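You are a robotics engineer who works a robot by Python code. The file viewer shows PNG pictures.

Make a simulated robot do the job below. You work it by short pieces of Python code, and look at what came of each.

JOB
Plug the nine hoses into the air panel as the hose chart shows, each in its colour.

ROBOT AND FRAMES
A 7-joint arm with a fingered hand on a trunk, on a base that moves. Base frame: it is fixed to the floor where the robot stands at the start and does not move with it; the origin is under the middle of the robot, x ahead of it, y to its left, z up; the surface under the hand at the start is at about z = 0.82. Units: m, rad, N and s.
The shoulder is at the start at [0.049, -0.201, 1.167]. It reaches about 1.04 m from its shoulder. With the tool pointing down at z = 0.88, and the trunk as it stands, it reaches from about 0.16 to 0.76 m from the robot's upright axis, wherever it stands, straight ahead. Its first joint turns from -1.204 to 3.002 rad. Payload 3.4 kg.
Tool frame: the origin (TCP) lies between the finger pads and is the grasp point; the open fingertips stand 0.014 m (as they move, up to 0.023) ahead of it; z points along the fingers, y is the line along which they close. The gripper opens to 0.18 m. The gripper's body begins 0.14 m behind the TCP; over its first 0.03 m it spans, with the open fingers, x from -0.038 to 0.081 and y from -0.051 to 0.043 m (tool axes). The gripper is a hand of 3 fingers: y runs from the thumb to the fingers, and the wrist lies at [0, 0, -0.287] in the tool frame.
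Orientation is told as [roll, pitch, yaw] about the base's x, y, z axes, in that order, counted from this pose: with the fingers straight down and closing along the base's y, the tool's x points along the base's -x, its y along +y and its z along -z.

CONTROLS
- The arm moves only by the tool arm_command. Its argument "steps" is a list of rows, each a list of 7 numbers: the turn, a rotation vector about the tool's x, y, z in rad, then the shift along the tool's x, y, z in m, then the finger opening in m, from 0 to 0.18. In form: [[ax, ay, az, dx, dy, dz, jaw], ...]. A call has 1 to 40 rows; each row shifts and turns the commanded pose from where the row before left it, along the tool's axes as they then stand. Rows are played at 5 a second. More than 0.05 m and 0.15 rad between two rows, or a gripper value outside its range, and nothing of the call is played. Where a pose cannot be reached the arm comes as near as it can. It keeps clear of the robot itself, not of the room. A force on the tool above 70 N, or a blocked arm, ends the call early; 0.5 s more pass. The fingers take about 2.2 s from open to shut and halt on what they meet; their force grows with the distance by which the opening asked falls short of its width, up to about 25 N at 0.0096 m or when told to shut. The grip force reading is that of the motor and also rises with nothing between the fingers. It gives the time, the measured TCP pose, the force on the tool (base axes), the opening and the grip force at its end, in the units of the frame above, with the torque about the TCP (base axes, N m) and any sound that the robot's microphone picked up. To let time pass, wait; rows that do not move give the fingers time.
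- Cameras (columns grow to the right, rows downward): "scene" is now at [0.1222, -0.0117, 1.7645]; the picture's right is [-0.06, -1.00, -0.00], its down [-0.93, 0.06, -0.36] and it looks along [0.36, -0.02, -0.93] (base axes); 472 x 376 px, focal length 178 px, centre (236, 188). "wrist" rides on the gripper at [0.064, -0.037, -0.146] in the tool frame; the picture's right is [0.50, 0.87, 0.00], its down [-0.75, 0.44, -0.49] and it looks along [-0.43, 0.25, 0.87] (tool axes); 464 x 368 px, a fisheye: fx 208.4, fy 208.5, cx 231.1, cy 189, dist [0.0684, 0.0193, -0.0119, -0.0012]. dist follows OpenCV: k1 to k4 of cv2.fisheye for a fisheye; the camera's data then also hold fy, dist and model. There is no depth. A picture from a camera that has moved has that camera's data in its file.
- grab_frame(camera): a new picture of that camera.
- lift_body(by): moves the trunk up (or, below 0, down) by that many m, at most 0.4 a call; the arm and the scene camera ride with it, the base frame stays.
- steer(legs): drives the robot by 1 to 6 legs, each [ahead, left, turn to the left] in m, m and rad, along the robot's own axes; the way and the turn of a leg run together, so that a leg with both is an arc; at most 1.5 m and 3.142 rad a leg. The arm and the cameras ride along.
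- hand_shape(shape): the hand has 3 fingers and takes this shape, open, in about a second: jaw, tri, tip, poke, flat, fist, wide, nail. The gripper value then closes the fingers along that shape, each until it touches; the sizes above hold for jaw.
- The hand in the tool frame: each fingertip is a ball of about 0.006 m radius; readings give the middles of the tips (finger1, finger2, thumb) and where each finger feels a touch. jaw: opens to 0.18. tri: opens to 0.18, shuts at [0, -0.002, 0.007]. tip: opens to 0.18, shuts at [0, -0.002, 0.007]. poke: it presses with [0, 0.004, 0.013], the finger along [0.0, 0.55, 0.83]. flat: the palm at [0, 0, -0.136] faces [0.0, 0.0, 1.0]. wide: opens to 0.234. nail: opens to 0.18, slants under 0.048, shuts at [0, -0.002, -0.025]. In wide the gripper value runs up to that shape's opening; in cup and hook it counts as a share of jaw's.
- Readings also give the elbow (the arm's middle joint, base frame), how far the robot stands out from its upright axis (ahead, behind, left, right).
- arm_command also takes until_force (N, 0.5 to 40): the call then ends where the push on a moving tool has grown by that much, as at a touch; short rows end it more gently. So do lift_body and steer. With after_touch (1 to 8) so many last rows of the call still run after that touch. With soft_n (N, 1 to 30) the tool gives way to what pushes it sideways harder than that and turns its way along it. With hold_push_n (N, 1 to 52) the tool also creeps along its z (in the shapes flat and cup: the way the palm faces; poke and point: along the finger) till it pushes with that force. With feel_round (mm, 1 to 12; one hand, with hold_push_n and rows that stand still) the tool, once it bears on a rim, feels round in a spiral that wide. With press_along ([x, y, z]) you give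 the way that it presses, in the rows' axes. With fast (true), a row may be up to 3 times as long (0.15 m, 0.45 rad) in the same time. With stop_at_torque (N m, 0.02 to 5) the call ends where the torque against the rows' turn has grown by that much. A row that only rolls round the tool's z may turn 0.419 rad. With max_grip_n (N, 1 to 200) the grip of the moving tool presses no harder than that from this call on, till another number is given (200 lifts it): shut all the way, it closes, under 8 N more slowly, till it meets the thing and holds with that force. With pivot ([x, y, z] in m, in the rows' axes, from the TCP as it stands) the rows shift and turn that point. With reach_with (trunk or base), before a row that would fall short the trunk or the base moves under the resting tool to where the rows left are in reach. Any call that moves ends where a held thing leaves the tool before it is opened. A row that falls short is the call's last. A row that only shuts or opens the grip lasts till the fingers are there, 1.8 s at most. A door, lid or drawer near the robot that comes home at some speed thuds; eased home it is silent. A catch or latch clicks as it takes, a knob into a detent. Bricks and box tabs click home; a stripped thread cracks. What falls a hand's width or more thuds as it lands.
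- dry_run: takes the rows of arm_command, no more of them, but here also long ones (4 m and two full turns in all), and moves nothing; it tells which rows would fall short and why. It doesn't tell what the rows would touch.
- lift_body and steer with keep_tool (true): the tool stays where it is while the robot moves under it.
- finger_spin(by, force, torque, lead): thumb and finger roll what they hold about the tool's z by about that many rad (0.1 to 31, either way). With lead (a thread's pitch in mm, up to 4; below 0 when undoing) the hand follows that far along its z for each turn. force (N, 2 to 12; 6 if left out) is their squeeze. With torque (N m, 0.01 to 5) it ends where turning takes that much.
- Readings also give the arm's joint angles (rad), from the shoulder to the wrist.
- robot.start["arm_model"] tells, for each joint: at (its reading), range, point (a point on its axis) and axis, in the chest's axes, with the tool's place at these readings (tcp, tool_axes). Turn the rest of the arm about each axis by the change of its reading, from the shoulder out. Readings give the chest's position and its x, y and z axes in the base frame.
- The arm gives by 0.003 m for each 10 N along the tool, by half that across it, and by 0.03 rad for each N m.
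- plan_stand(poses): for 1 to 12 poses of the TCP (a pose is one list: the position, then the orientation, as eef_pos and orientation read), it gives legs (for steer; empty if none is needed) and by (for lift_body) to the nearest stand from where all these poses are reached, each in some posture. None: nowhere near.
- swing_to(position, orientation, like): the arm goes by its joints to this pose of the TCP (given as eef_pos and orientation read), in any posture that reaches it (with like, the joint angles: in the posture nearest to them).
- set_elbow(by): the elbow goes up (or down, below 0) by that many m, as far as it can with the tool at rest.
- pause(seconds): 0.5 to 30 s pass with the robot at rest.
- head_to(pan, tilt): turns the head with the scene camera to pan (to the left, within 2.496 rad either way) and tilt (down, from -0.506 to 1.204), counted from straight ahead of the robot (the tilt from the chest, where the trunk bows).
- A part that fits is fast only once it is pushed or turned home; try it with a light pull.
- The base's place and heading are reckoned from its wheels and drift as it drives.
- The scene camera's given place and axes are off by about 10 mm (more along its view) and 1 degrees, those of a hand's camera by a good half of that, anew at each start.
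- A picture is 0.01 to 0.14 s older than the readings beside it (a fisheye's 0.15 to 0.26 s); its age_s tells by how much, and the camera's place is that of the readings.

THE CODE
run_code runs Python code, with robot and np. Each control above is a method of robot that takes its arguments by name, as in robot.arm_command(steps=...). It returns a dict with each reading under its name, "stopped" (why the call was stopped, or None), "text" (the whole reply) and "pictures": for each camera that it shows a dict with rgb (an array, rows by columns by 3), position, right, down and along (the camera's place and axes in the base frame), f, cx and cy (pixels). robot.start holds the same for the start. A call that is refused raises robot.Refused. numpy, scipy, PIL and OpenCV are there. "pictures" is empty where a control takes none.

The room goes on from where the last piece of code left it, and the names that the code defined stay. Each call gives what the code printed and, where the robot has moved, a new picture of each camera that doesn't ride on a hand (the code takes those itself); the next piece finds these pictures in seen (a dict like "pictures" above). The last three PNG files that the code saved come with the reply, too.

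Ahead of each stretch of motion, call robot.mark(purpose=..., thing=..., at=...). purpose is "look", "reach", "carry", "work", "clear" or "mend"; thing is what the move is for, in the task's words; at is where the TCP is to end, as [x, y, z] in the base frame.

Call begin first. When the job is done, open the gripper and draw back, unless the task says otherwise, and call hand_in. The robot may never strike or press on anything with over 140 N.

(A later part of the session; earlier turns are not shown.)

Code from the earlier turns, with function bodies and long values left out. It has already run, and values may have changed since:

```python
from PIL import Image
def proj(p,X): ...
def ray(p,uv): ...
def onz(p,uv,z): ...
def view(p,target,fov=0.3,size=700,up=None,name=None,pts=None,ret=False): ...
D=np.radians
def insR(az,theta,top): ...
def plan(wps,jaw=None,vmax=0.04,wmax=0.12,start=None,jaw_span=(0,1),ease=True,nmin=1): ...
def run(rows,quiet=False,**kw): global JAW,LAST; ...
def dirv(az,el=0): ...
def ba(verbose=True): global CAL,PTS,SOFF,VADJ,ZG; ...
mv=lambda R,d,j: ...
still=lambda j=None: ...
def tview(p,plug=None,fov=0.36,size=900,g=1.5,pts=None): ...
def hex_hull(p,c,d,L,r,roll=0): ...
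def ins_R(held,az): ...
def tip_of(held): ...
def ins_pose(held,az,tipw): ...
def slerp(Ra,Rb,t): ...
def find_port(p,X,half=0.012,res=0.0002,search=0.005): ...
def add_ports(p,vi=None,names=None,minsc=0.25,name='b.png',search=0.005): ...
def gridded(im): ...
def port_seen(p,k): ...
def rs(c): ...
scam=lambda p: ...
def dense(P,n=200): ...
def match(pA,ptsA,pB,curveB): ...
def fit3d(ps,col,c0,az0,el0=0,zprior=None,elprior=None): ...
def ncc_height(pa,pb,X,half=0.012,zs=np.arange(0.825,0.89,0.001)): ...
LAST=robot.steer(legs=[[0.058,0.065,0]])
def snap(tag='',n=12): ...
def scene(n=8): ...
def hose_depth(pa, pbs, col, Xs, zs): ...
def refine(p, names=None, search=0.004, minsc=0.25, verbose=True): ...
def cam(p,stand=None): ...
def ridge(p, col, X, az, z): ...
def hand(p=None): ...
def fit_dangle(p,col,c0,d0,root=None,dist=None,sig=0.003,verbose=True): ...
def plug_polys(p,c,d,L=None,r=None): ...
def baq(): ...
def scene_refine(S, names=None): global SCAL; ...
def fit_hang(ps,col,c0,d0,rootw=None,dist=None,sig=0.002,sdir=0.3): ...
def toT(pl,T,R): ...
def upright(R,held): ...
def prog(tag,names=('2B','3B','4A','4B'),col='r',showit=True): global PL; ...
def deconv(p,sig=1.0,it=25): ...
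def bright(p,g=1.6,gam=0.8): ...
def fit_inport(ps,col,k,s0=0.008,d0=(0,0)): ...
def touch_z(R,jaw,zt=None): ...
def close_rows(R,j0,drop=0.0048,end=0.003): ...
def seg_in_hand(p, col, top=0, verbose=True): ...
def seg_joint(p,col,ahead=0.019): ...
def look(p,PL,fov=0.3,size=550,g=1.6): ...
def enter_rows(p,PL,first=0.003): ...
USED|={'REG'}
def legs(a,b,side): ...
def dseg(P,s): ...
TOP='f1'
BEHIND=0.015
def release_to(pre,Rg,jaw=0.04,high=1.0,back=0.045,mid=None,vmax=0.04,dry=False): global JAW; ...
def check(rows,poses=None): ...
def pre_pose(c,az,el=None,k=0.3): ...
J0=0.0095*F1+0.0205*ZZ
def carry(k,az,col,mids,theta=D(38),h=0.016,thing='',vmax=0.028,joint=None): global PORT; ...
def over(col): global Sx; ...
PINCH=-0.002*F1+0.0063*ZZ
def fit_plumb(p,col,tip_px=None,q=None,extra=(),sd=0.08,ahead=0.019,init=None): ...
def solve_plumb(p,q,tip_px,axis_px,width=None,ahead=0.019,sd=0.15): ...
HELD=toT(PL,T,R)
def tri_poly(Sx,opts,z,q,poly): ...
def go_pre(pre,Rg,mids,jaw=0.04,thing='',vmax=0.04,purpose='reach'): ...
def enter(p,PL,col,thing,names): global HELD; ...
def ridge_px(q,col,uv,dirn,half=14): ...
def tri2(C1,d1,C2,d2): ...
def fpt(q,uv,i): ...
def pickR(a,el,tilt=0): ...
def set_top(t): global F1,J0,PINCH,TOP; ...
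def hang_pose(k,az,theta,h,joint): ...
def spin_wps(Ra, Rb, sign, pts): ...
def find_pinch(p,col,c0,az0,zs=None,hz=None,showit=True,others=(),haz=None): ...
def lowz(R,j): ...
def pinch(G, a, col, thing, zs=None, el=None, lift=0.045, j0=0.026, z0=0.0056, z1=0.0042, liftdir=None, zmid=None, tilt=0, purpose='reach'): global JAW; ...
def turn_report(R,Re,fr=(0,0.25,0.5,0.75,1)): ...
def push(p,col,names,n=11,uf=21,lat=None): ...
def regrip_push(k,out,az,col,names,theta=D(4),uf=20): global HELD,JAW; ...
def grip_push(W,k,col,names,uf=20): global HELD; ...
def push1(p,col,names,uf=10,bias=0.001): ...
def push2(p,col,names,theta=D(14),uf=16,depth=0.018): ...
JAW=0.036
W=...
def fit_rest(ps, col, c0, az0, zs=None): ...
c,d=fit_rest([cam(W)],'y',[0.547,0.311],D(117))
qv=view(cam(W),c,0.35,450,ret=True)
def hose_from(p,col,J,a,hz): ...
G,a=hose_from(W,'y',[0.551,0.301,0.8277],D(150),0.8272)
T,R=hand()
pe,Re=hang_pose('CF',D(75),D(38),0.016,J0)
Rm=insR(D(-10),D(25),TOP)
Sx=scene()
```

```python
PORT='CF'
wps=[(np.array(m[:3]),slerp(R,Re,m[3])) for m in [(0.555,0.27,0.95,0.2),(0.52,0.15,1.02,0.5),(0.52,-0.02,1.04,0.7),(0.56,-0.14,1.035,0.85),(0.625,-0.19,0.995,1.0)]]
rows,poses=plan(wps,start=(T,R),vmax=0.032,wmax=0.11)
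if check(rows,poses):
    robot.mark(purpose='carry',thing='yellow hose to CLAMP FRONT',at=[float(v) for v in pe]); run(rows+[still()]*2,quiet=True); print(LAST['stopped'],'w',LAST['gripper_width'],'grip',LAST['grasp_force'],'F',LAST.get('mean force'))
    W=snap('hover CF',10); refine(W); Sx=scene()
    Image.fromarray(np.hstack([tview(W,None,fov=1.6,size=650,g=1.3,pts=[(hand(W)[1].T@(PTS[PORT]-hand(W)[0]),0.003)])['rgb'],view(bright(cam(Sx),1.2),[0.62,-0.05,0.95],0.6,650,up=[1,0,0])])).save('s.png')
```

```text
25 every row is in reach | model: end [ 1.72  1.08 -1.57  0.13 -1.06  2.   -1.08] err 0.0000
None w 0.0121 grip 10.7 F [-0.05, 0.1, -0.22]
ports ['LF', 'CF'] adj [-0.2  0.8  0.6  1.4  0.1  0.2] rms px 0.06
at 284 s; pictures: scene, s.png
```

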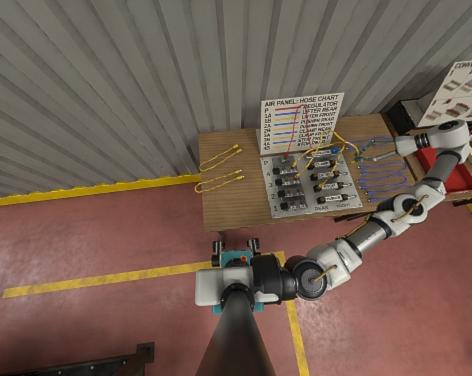

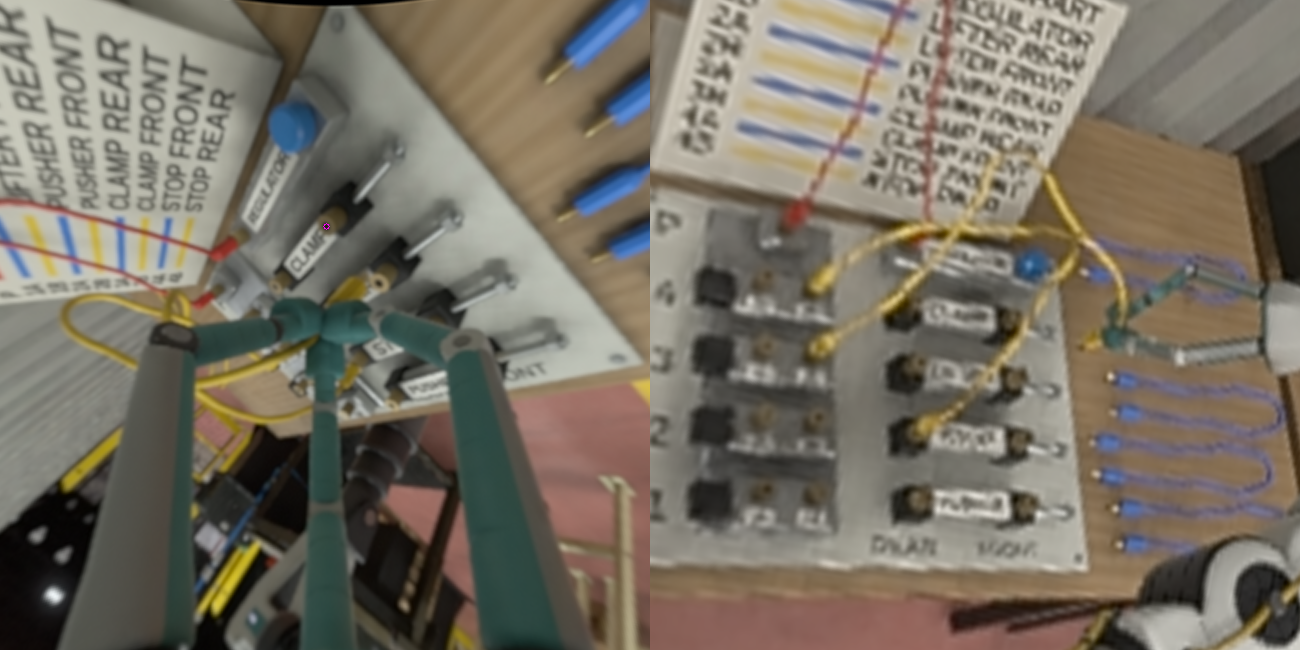

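```python
T,R=hand(W); qa_=tview(W,None,fov=1.6,size=650); qs_=view(cam(Sx),[0.62,-0.05,0.95],0.6,650,up=[1,0,0],ret=True)
for uw,us in [((172,297),(428,245)),((66,318),(365,152))]:
    print(np.round(tri2(np.array(cam(W)['position']),R@ray(qa_,uw),np.array(qs_['position']),ray(qs_,us)),3))
print(LAST['joint angles'],T)
for azd in (75,60,45):
    pe,Re=hang_pose('CF',D(azd),D(38),0.016,J0); Rv=insR(D(azd),D(14),TOP)
    rows,poses=plan([(pe+[-0.012,-0.02,0.008],slerp(R,Re,0.8)),(pe,Re),(pe-[0,0,0.028],Re),(pe-[0,0,0.045],Rv)],start=(T,R),vmax=0.02,wmax=0.1); print(azd,end=' '); check(rows,poses)
Image.fromarray(gridded(view(bright(cam(W),1.3),[0.68,-0.08,1.02],1.1,700,up=[0,0,1]))).save('a.png')
```

```text
[[ 0.698 -0.127  1.02 ]
 [ 0.698 -0.127  1.02 ]]
[[ 0.75  -0.029  1.055]
 [ 0.753 -0.029  1.058]]
[1.778, 1.194, -1.731, 0.384, -0.92, 1.909, -0.967] [ 0.62321355 -0.18974996  0.9967722 ]
75 12 every row is in reach | model: end [ 1.73  1.2  -1.66  0.84 -1.3   1.6  -0.62] err 0.0000
60 12 every row is in reach | model: end [ 1.68  1.27 -1.56  0.95 -1.35  1.54 -0.31] err 0.0000
45 14 every row is in reach | model: end [ 1.62  1.32 -1.47  1.06 -1.4   1.49 -0.  ] err 0.0000
at 284 s; pictures: scene, a.png
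```

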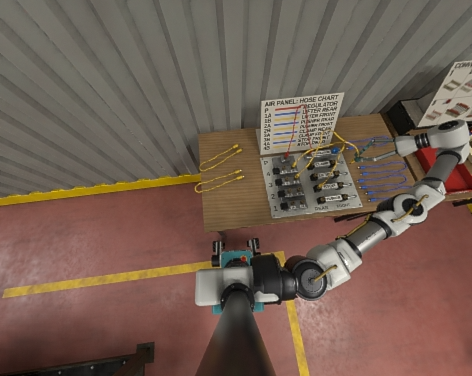

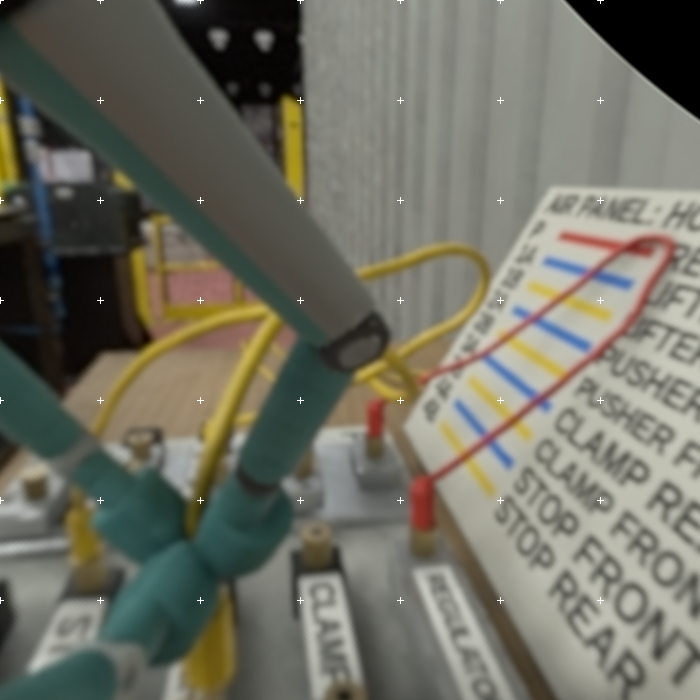

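```python
def go_hang(k,az,col,mids=(),theta=D(38),h=0.016,vmax=0.018,thing=''):
    global PORT
    PORT=k; T,R=hand(); pe,Re=hang_pose(k,az,theta,h,J0)
    rows,poses=plan([(np.array(m[:3],float),slerp(R,Re,m[3])) for m in mids]+[(pe,Re)],start=(T,R),vmax=vmax,wmax=0.1)
    if not check(rows): return None
    robot.mark(purpose='carry',thing=thing,at=[float(v) for v in pe])
    run(rows+[still()]*3,quiet=True); print(LAST['stopped'],'w',LAST['gripper_width'],'grip',LAST['grasp_force'],'F',LAST.get('mean force'))
    return over(col)
W_=go_hang('CF',D(75),'y',[(0.658,-0.162,0.97,0.8)],thing='yellow hose to CLAMP FRONT')
PL=fit_plumb(W_,'y'); q=look(W_,PL)
```

```text
7 every row is in reach
None w 0.0121 grip 11.7 F [-0.08, -0.14, -0.34]
ports ['LR', 'PF', 'CF'] adj [0.2 0.6 0.7 0.7 0.2 0.5] rms px 0.28
joint in hand [ 8.4  5.3 21.4] dir [ 0.054  0.105 -0.993] tip-port [ 0.9  4.9 14.7] 2.57
at 287 s; pictures: scene, s.png, a.png
```

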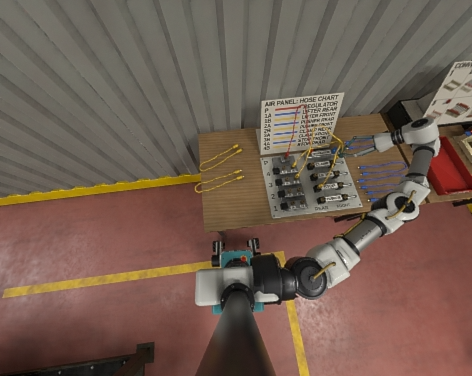

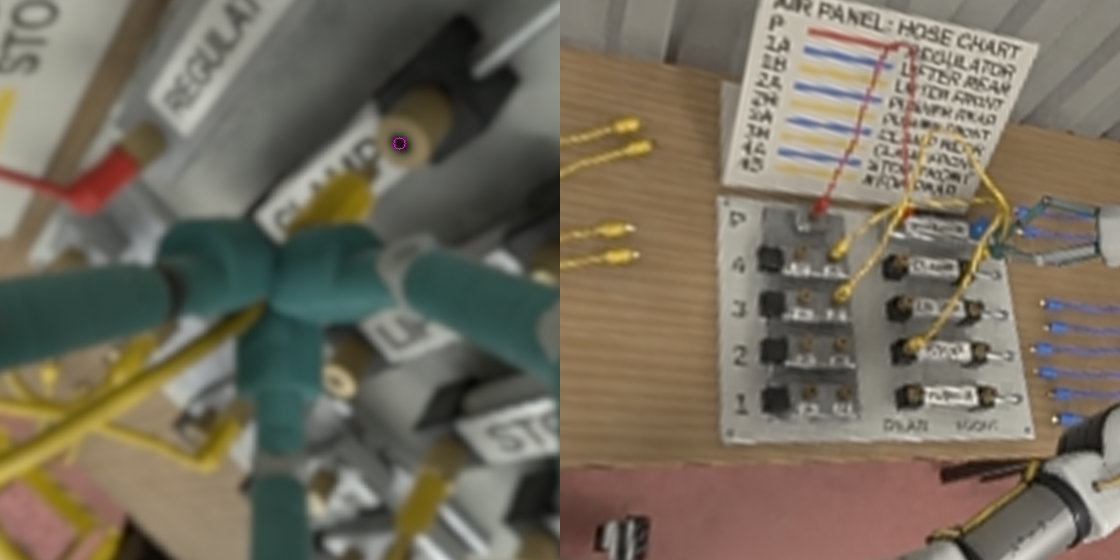

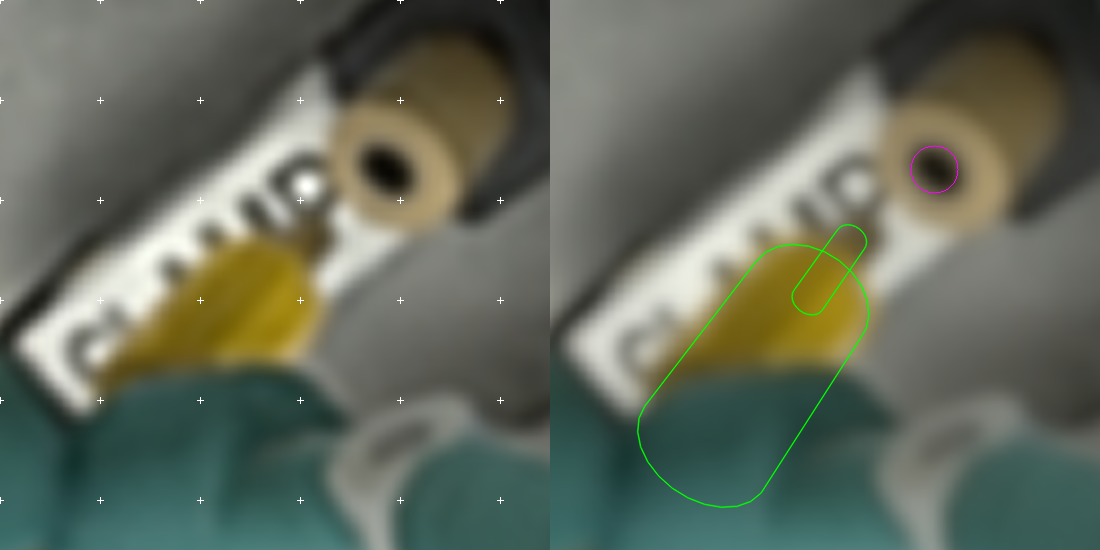

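```python
PL=solve_plumb(W_,q,(312,238),(215,342)); NM=['LR','PF']
W=enter(W_,PL,'y','yellow hose plug into CLAMP FRONT',NM)
```

```text
joint in hand [ 8.6  2.8 21.8] dir [-0.014  0.009 -1.   ] tip-port [ 0.6  1.5 14.8]
None [-0.08, 0.13, 4.98] 0.0106 24.9
if rigid: tip-port [-0.  -0.4 -3.1]
at 290 s; pictures: scene, a.png
```

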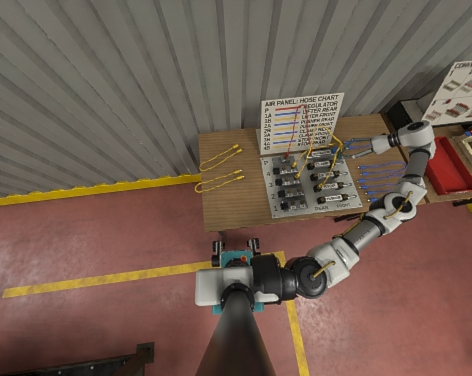

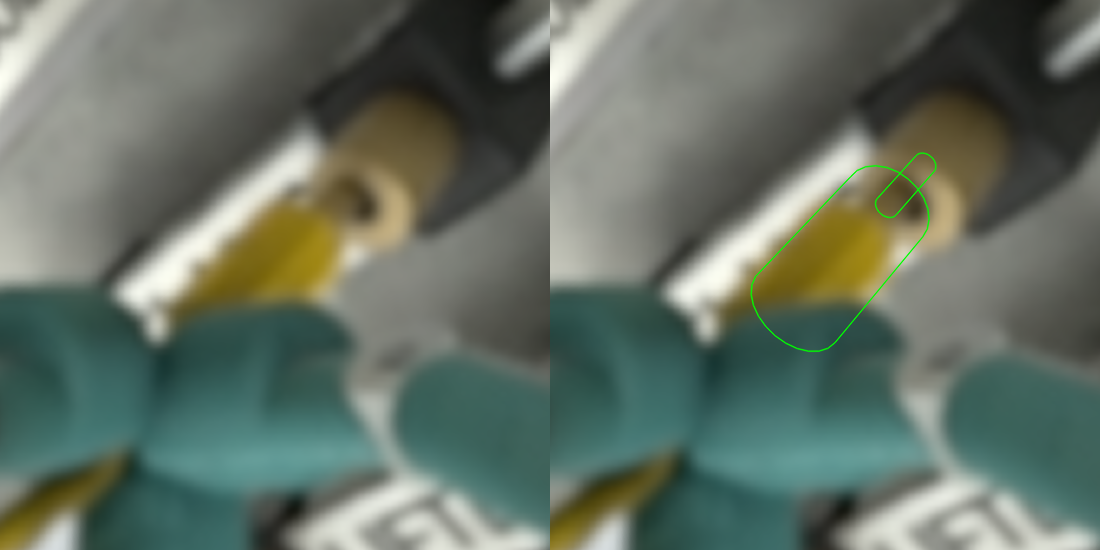

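```python
Wz_=snap('zoom',24); Wz_['adj']=W.get('adj') 
if Wz_['adj'] is None: del Wz_['adj']
qz=view(bright(deconv(cam(Wz_),1.0,10),1.9),PTS[PORT]+[0,0,0.004],0.18,700,ret=True); Image.fromarray(gridded(qz['rgb'])).save('a.png')
print(proj(qz,PTS[PORT]),proj(qz,PTS[PORT]+[0.001,0,0])-proj(qz,PTS[PORT]),proj(qz,PTS[PORT]+[0,0.001,0])-proj(qz,PTS[PORT]),proj(qz,PTS[PORT]+[0,0,0.001])-proj(qz,PTS[PORT]),W.get('adj'))
T,R=hand(Wz_); print(((T+R@PINCH-PTS[PORT])*1000).round(1))
```

```text
[383.29634333 313.08635879] [-11.1330748  -13.76775717] [-11.30613171   6.88239103] [-8.24100332  9.13630175] None
[-1.6 -1.3 55.7]
at 290 s; pictures: a.png
```

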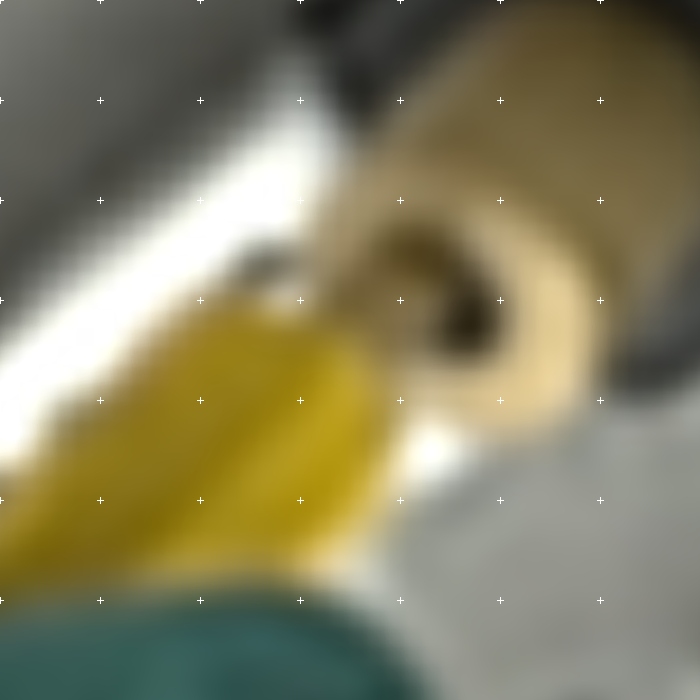

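```python
run([mv(R,[0,0,0.0025],JAW),mv(R,[-0.001,0,0.002],JAW),mv(R,[-0.0015,-0.0003,0],JAW),still(),still(),still()],quiet=True); print(LAST['stopped'],LAST.get('mean force'),LAST['gripper_width'],LAST['grasp_force'])
Wz_=snap('zoom',24); refine(Wz_,['LR','PF','SF','LF','CR'])
qz=view(bright(deconv(cam(Wz_),1.0,10),1.9),PTS[PORT]+[0,0,0.004],0.18,700,ret=True); Image.fromarray(gridded(qz['rgb'])).save('a.png')
print(proj(qz,PTS[PORT])); T,R=hand(Wz_); print(((T+R@PINCH-PTS[PORT])*1000).round(1),((T+R@tip_of(HELD)-PTS[PORT])*1000).round(1),proj(qz,T+R@tip_of(HELD)))
```

```text
None [-0.33, -0.01, 0.08] 0.0085 11.6
no ports
[382.9864573  313.86925566]
[-3.3 -1.7 57.8] [-1.7 -0.9 -1. ] [420.64896689 322.418173  ]
at 292 s; pictures: scene, a.png
```

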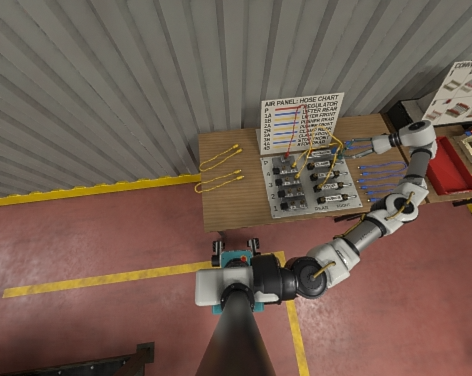

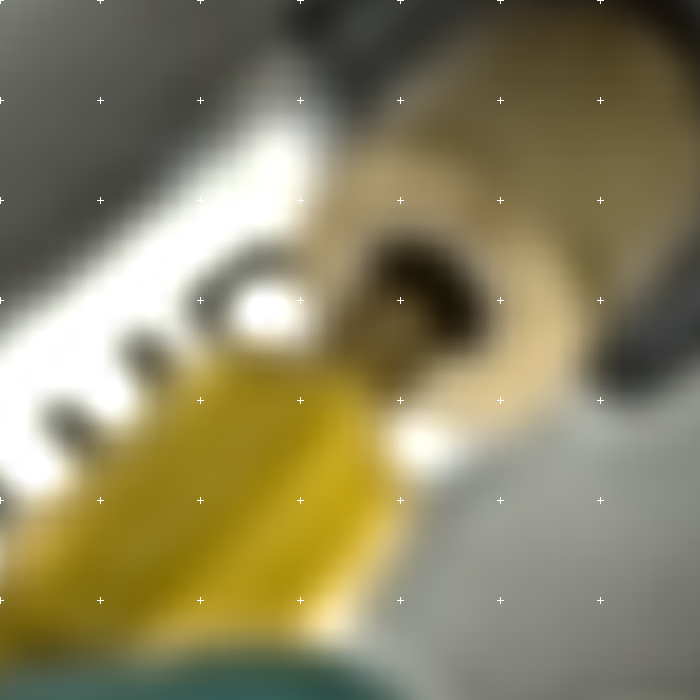

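```python
rows=[mv(R,[0,0,-0.002],JAW)]*3+[mv(R,[0.0005,-0.0003,-0.002],JAW)]*2+[mv(R,[0,0,-0.002],JAW)]*2
run(rows+[still(),still()],quiet=True,until_force=10); print(LAST['stopped'],LAST.get('mean force'),LAST['contact_force'],LAST['gripper_width'],LAST['grasp_force'],'HEARD',LAST.get('heard'))
W=prog(PORT+' push',names=['LR','PF','SF','LF','CR'],col='y'); T,R=hand(W); print('pinch-port',((T+R@PINCH-PTS[PORT])*1000).round(1),LAST['fingertips'])
```

```text
stopped in row 7: the force on the tool changed by as much as was asked; the commanded pose now lies on the row's line, as far along as the tool got None [0.9, -1.2, 6.3] 0.0085 25.8 HEARD None
if rigid: tip-port [ 0.  -1.5 -3.5]
pinch-port [-2.  -2.7 55.3] [[-0.0001, 0.0011, 0.0037], [-0.0066, 0.0023, 0.0061], [-0.0001, -0.006, 0.0049]]
at 294 s; pictures: scene, a.png
```

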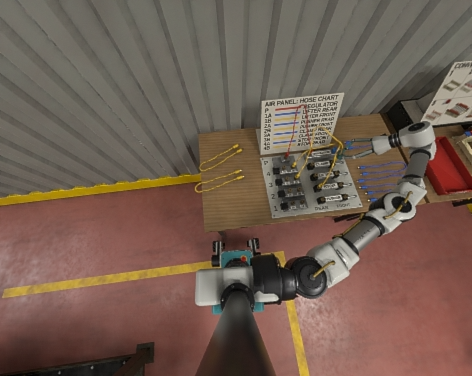

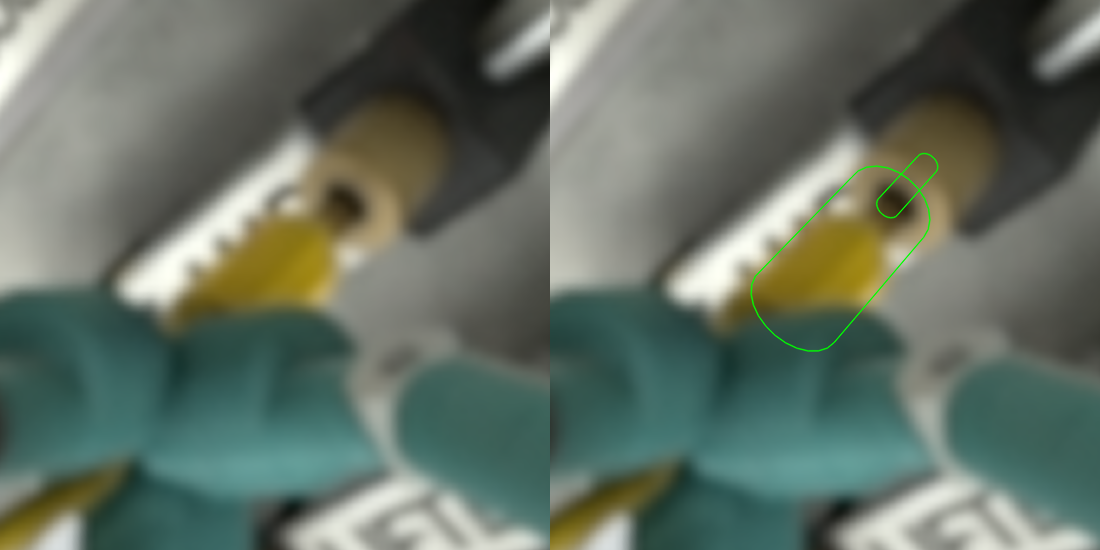

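```python
Wz2=snap('zoom',32)
qz=view(bright(deconv(cam(Wz2),1.0,12),1.9),PTS[PORT]+[0,0,0.010],0.25,900,ret=True); Image.fromarray(gridded(qz['rgb'])).save('a.png')
print(proj(qz,PTS[PORT]),[(proj(qz,PTS[PORT]+np.eye(3)[i]*0.001)-proj(qz,PTS[PORT])).round(1) for i in range(3)]); print(LAST['text'])
Sx=scene(); Image.fromarray(view(bright(deconv(cam(Sx),0.8,8),1.3),PTS[PORT]+[0,0,0.03],0.15,600,up=[1,0,0],pts=[(PTS[PORT]+[0,0,h],0.001) for h in (0,0.02,0.04,0.06)])).save('s.png')
```

```text
[529.71309165 363.12902624] [array([-10.3, -12.7]), array([-10.3,   6.3]), array([-7.7,  8.4])]
clock: 293.7
eef_pos: [0.668, -0.144, 0.9419]
orientation: [-0.384, -0.566, 1.942]
contact_force: [0.9, -1.2, 6.3]
wrist_torque: [0.04, -0.04, -0.02]
gripper_width: 0.0085
grasp_force: 25.8
shape: jaw
fingertips: [[-0.0001, 0.0011, 0.0037], [-0.0066, 0.0023, 0.0061], [-0.0001, -0.006, 0.0049]]
joint angles: [1.62, 1.154, -1.663, 0.476, -0.845, 1.754, -0.909]
elbow: [0.328, -0.1032, 1.1575]
joints allow a turn about the tool's z of: [3.84, -2.094]
trunk travel left (down, up): [-0.278, 0.265]
robot x, y, heading: [0.0932, 0.4391, -0.001]
stands out: [0.629, 0.289, 0.27, 0.855]
chest position: [0.1247, 0.4307, 1.1705]
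chest axes: [[0.9954, -0.0011, -0.0955], [0.0017, 1.0, 0.0061], [0.0955, -0.0062, 0.9954]]
head pan, tilt: [-0.065, 1.201]
stopped in row 7: the force on the tool changed by as much as was asked; the commanded pose now lies on the row's line, as far along as the tool got
at 294 s; pictures: a.png, s.png
```

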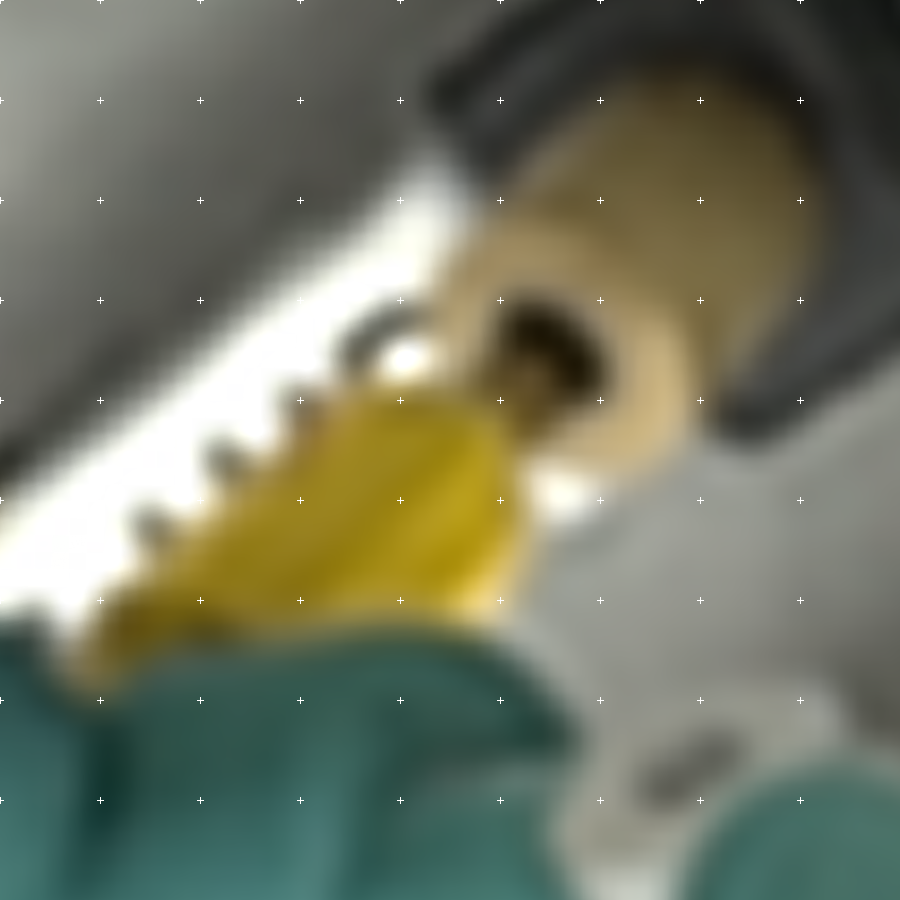

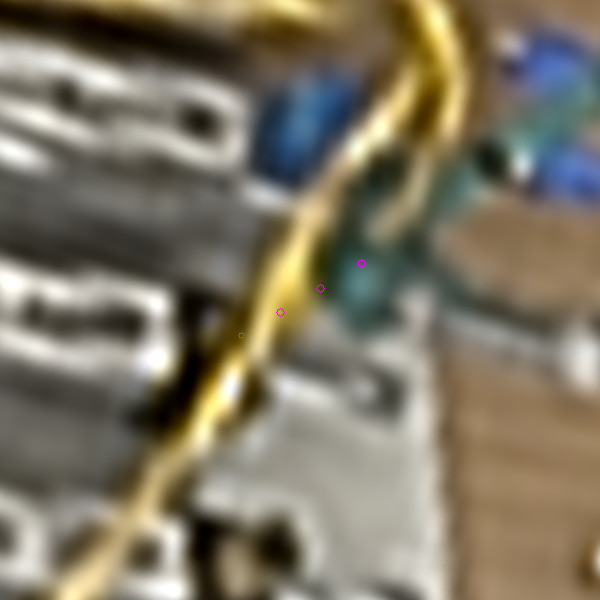

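```python
T,R=hand(Wz2)
run([mv(R,[0,0,0.002],JAW),mv(R,[0,-0.0005,0.002],JAW),mv(R,[0,-0.0017,0],JAW),still(),still(),still()],quiet=True); print(LAST['stopped'],LAST.get('mean force'),LAST['gripper_width'],LAST['grasp_force'],LAST['eef_pos'])
Wz2=snap('zoom',32)
qz=view(bright(deconv(cam(Wz2),1.0,12),1.9),PTS[PORT]+[0,0,0.010],0.25,900,ret=True); Image.fromarray(gridded(qz['rgb'])).save('a.png'); print(proj(qz,PTS[PORT]))
```

```text
None [-0.13, -0.32, 1.91] 0.008 11.1 [0.6685, -0.1468, 0.9448]
[526.76232667 364.36151652]
at 296 s; pictures: scene, a.png
```

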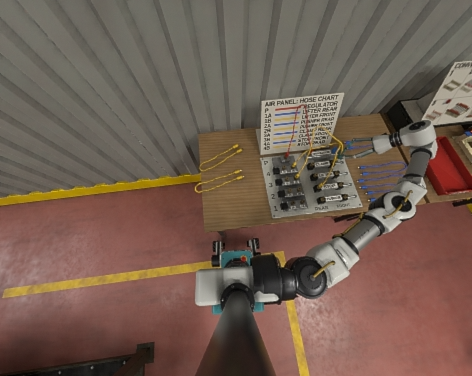

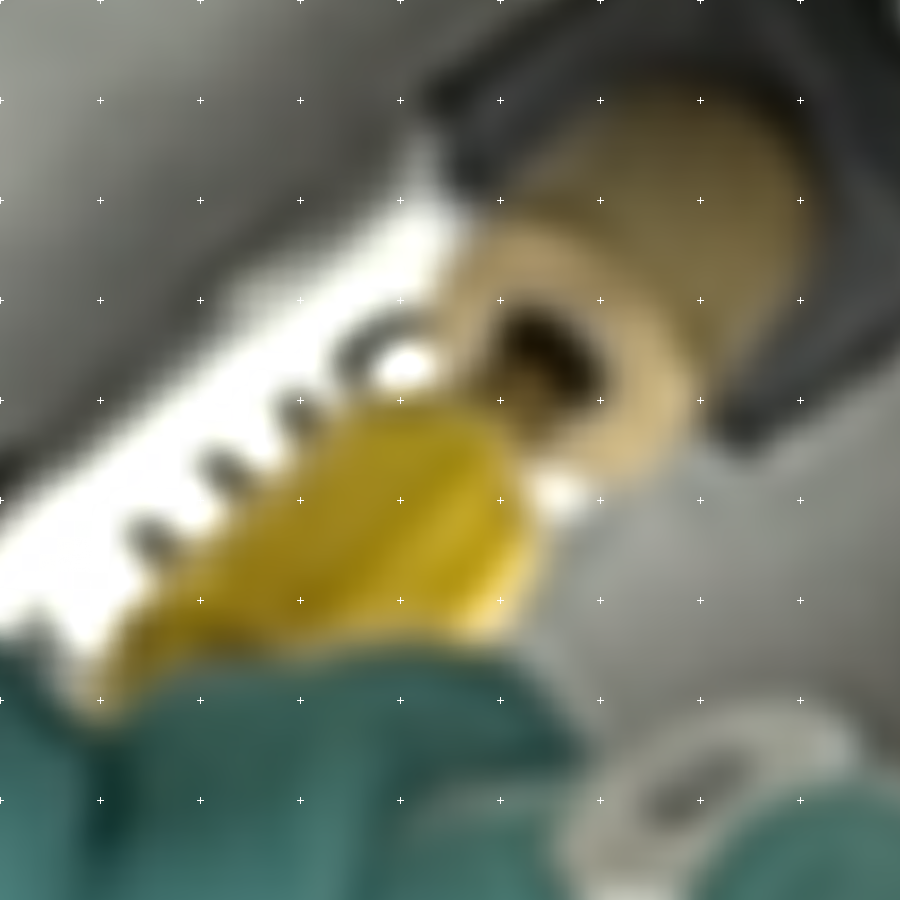

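```python
run([mv(R,[0,0,0.002],JAW),still(),still(),still()],quiet=True); print(LAST['stopped'],LAST.get('mean force'),LAST['gripper_width'],LAST['grasp_force'],LAST['eef_pos'])
Wz2=snap('zoom',32)
qz=view(bright(deconv(cam(Wz2),1.0,12),1.9),PTS[PORT]+[0,0,0.010],0.25,900,ret=True); Image.fromarray(gridded(qz['rgb'])).save('a.png'); print(proj(qz,PTS[PORT]))
```

```text
None [-0.35, 0.01, 0.47] 0.0064 10.8 [0.6666, -0.1463, 0.9449]
[526.85230647 364.64115525]
at 297 s; pictures: scene, a.png
```

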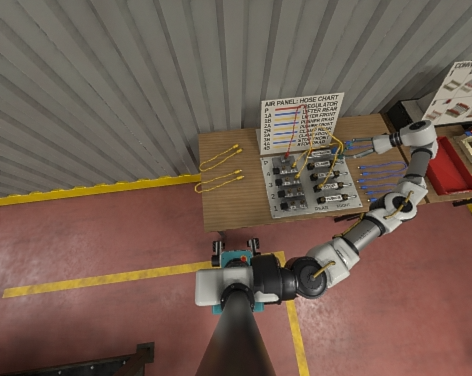

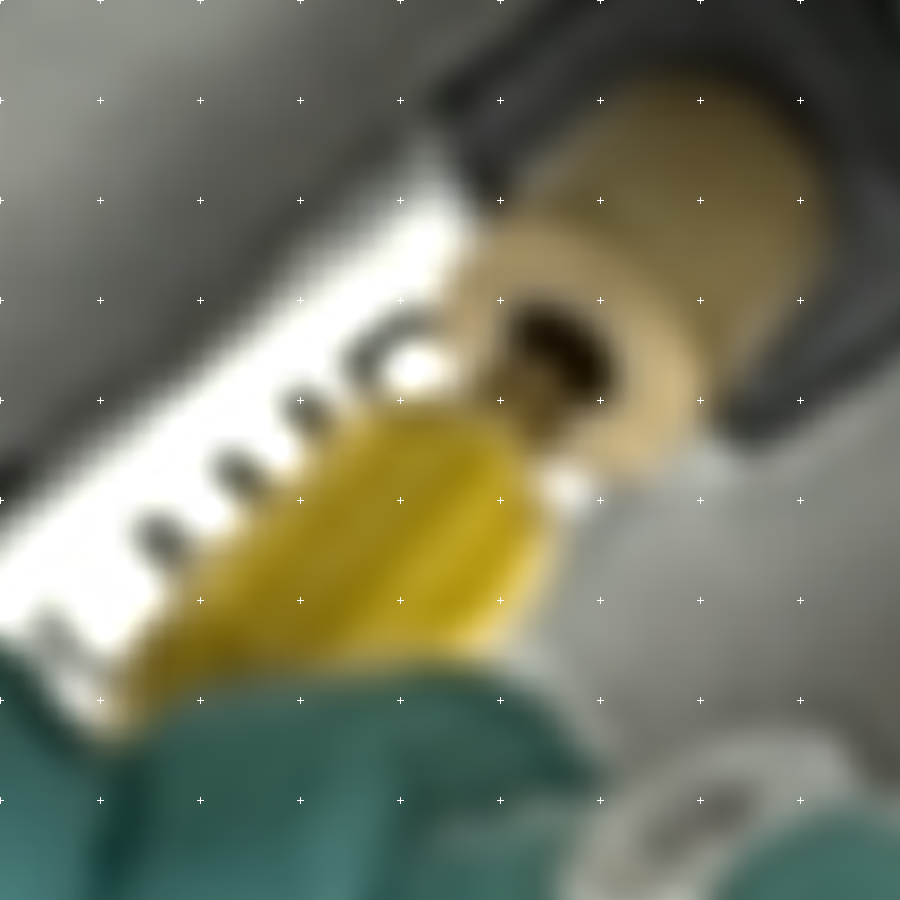

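```python
print(LAST['fingertips']); T,R=hand(Wz2)
run([mv(R,[0.001,-0.0005,0.003],JAW),mv(R,[0.0008,-0.0005,0.001],JAW),still(),still(),still()],quiet=True); print(LAST['stopped'],LAST.get('mean force'),LAST['gripper_width'],LAST['grasp_force'],LAST['eef_pos'],LAST['fingertips'])
Wz2=snap('zoom',32)
qz=view(bright(deconv(cam(Wz2),1.0,12),1.9),PTS[PORT]+[0,0,0.010],0.25,900,ret=True); Image.fromarray(gridded(qz['rgb'])).save('a.png'); print(proj(qz,PTS[PORT]))
```

```text
[[-0.0012, 0.0025, 0.0035], [-0.0075, 0.002, 0.0072], [-0.0001, -0.0061, 0.0059]]
None [-0.34, 0.04, -0.37] 0.0061 11.4 [0.6703, -0.1476, 0.9486] [[-0.0012, 0.0025, 0.0035], [-0.0075, 0.002, 0.0072], [-0.0001, -0.0061, 0.0059]]
[524.191776   366.39620278]
at 298 s; pictures: scene, a.png
```

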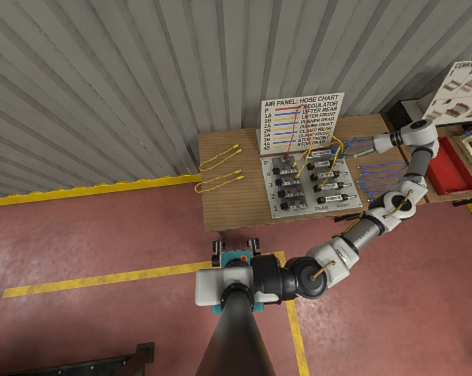

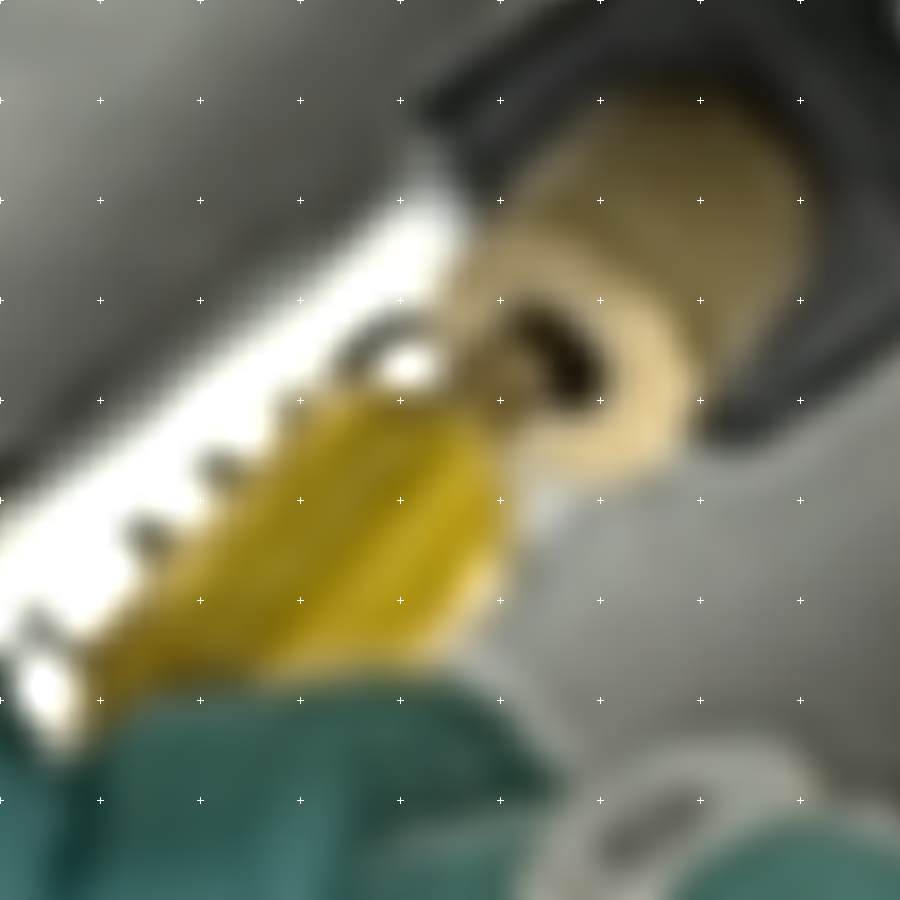

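```python
T,R=hand(Wz2)
rows=[mv(R,[-0.0016,0,-0.001],JAW),mv(R,[0,0,-0.0015],JAW)]+[mv(R,[0,0,-0.002],JAW)]*7
run(rows+[still(),still()],quiet=True,until_force=9.5); print(LAST['stopped'],LAST.get('mean force'),LAST['contact_force'],LAST['gripper_width'],LAST['grasp_force'],'HEARD',LAST.get('heard'),LAST['eef_pos'],LAST['fingertips'])
Wz2=snap('zoom',32)
qz=view(bright(deconv(cam(Wz2),1.0,12),1.9),PTS[PORT]+[0,0,0.010],0.25,900,ret=True); Image.fromarray(gridded(qz['rgb'])).save('a.png'); print(proj(qz,PTS[PORT]))
```

```text
None [-0.31, 0.06, 5.61] [-0.4, 0.3, 6.0] 0.0061 24.5 HEARD None [0.6689, -0.1485, 0.9349] [[-0.0006, 0.001, 0.003], [-0.0067, 0.0029, 0.0068], [-0.0001, -0.0061, 0.0059]]
[531.56789995 358.74901466]
at 300 s; pictures: scene, a.png
```

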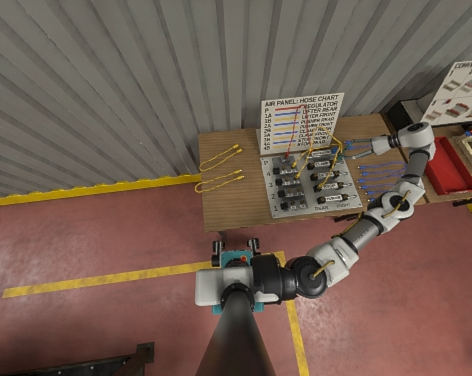

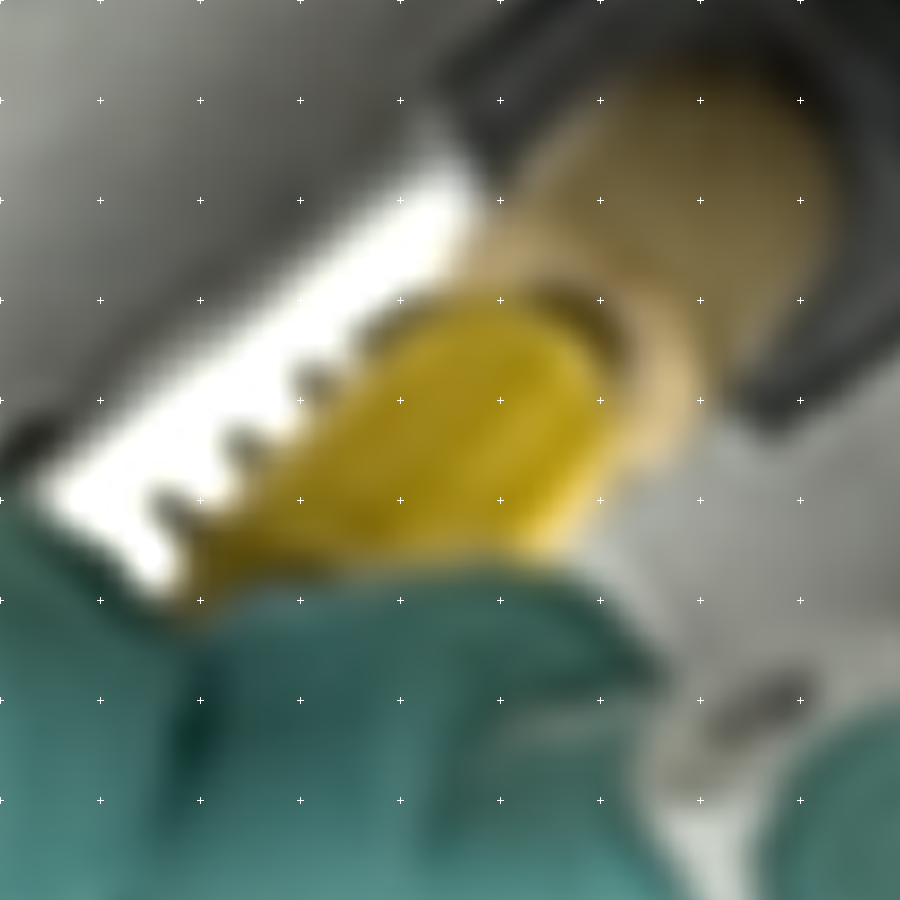

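```python
W=push2(Wz2,'y',['LR','PF','SF','LF','CR'],theta=D(18),depth=0.016)
```

```text
12 every row is in reach
None [1.63, 3.8, 12.08] [2.1, 6.0, 10.8] 0.006 11.6 HEARD None
if rigid: tip-port [ -3.8 -18.  -21.6]
pinch-port [-0.6  0.6 34.1] [[-0.0125, -0.0069, 0.0001], [-0.0094, 0.0047, 0.0072], [0.0002, -0.0108, 0.0058]]
at 304 s; pictures: scene, a.png
```

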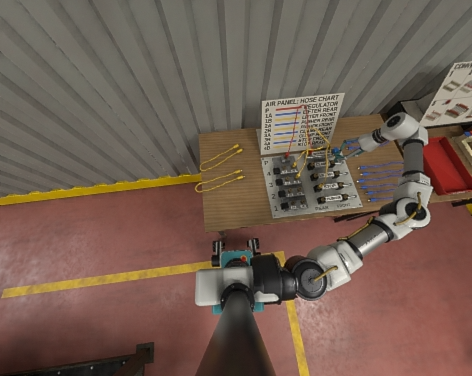

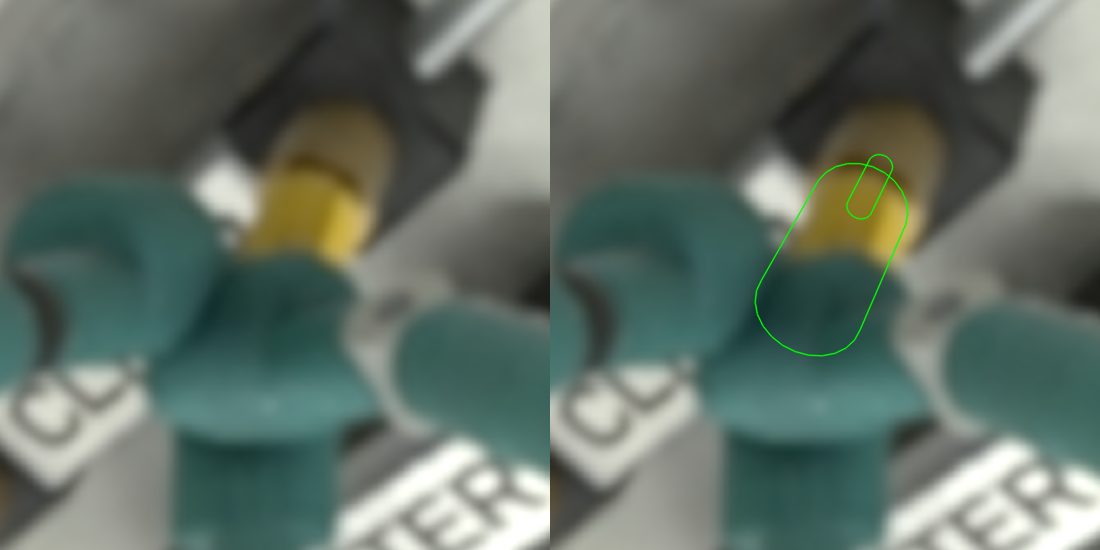

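```python
W=regrip_push('CF',0.003,D(75),'y',['LR','PF','SF','LF','CR'],theta=D(8))
print(W.get('adj')); fit_inport([cam(W)],'y','CF',s0=0.003)
```

```text
8 every row is in reach
None [0.07, -0.08, 0.08]
axis-port [-2.1 -3.3 13.2]
[-6.45127081e-05  1.51993680e-03  1.49933429e-04  1.19345470e-03
 -6.91575295e-05  1.07130428e-04]
CF stands out 0.6 mm dir [ 0.11 -0.07 -0.99] 11.7
at 306 s; pictures: scene, a.png
```

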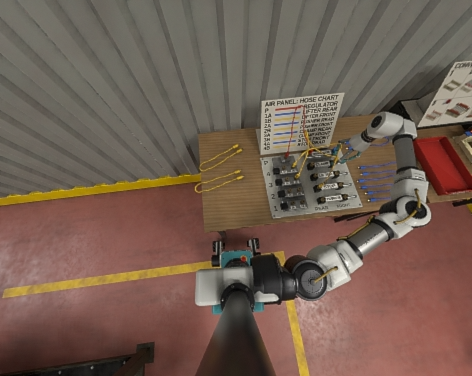

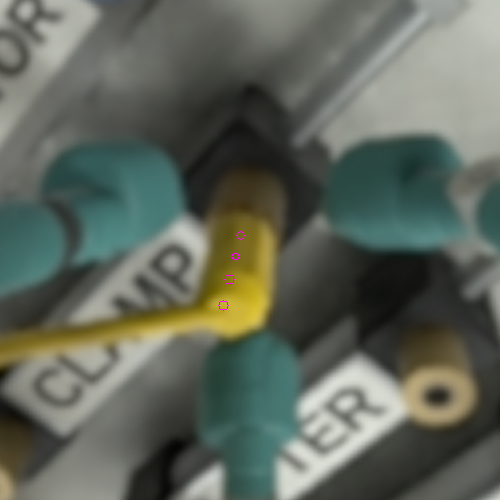

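```python
def grip_push(W,k,col,names,uf=20,h=None,n=6):
    global HELD
    T,R=hand(W); e=PTS[k]-(T+R@np.array([0,0,0.0065])); e[2]=0 if h is None else e[2]+h
    robot.mark(purpose='work',thing='hose plug into '+k,at=[float(v) for v in T+e-[0,0,0.006]])
    run([mv(R,e*0.6,0.028),mv(R,e*0.4,0.02),still(0.008),still(0.008)],quiet=True); print(LAST['stopped'],LAST['contact_force'],LAST['gripper_width'],LAST['grasp_force'],LAST.get('heard'))
    if LAST.get('heard')=='snap': USED.add(k)
    else:
        run([mv(R,[0,0,-0.002],JAW)]*n+[still()]*2,quiet=True,until_force=uf); print(LAST['stopped'],LAST['contact_force'],LAST['gripper_width'],LAST['grasp_force'],'HEARD',LAST.get('heard'))
    if LAST.get('heard')=='snap': USED.add(k)
    W=snap('pushed',10); refine(W,names,verbose=False); T,R=hand(W); print('axis-port',((T+R@np.array([0,0,0.0065])-PTS[k])*1000).round(1))
    Image.fromarray(tview(W,None,fov=0.6,size=500,g=1.4,pts=[(R.T@(PTS[k]+[0,0,h]-T),0.001) for h in (0,0.01,0.02,0.03)])['rgb']).save('a.png'); return W
W=grip_push(W,'CF','y',['LR','PF','SF','LF','CR'],h=0.016,uf=24)
```

```text
None [-0.8, 0.3, -0.2] 0.0211 25.0 None
None [-2.8, -0.7, 9.6] 0.0215 25.0 HEARD snap
axis-port [1.  0.4 9.7]
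at 310 s; pictures: scene, a.png
```

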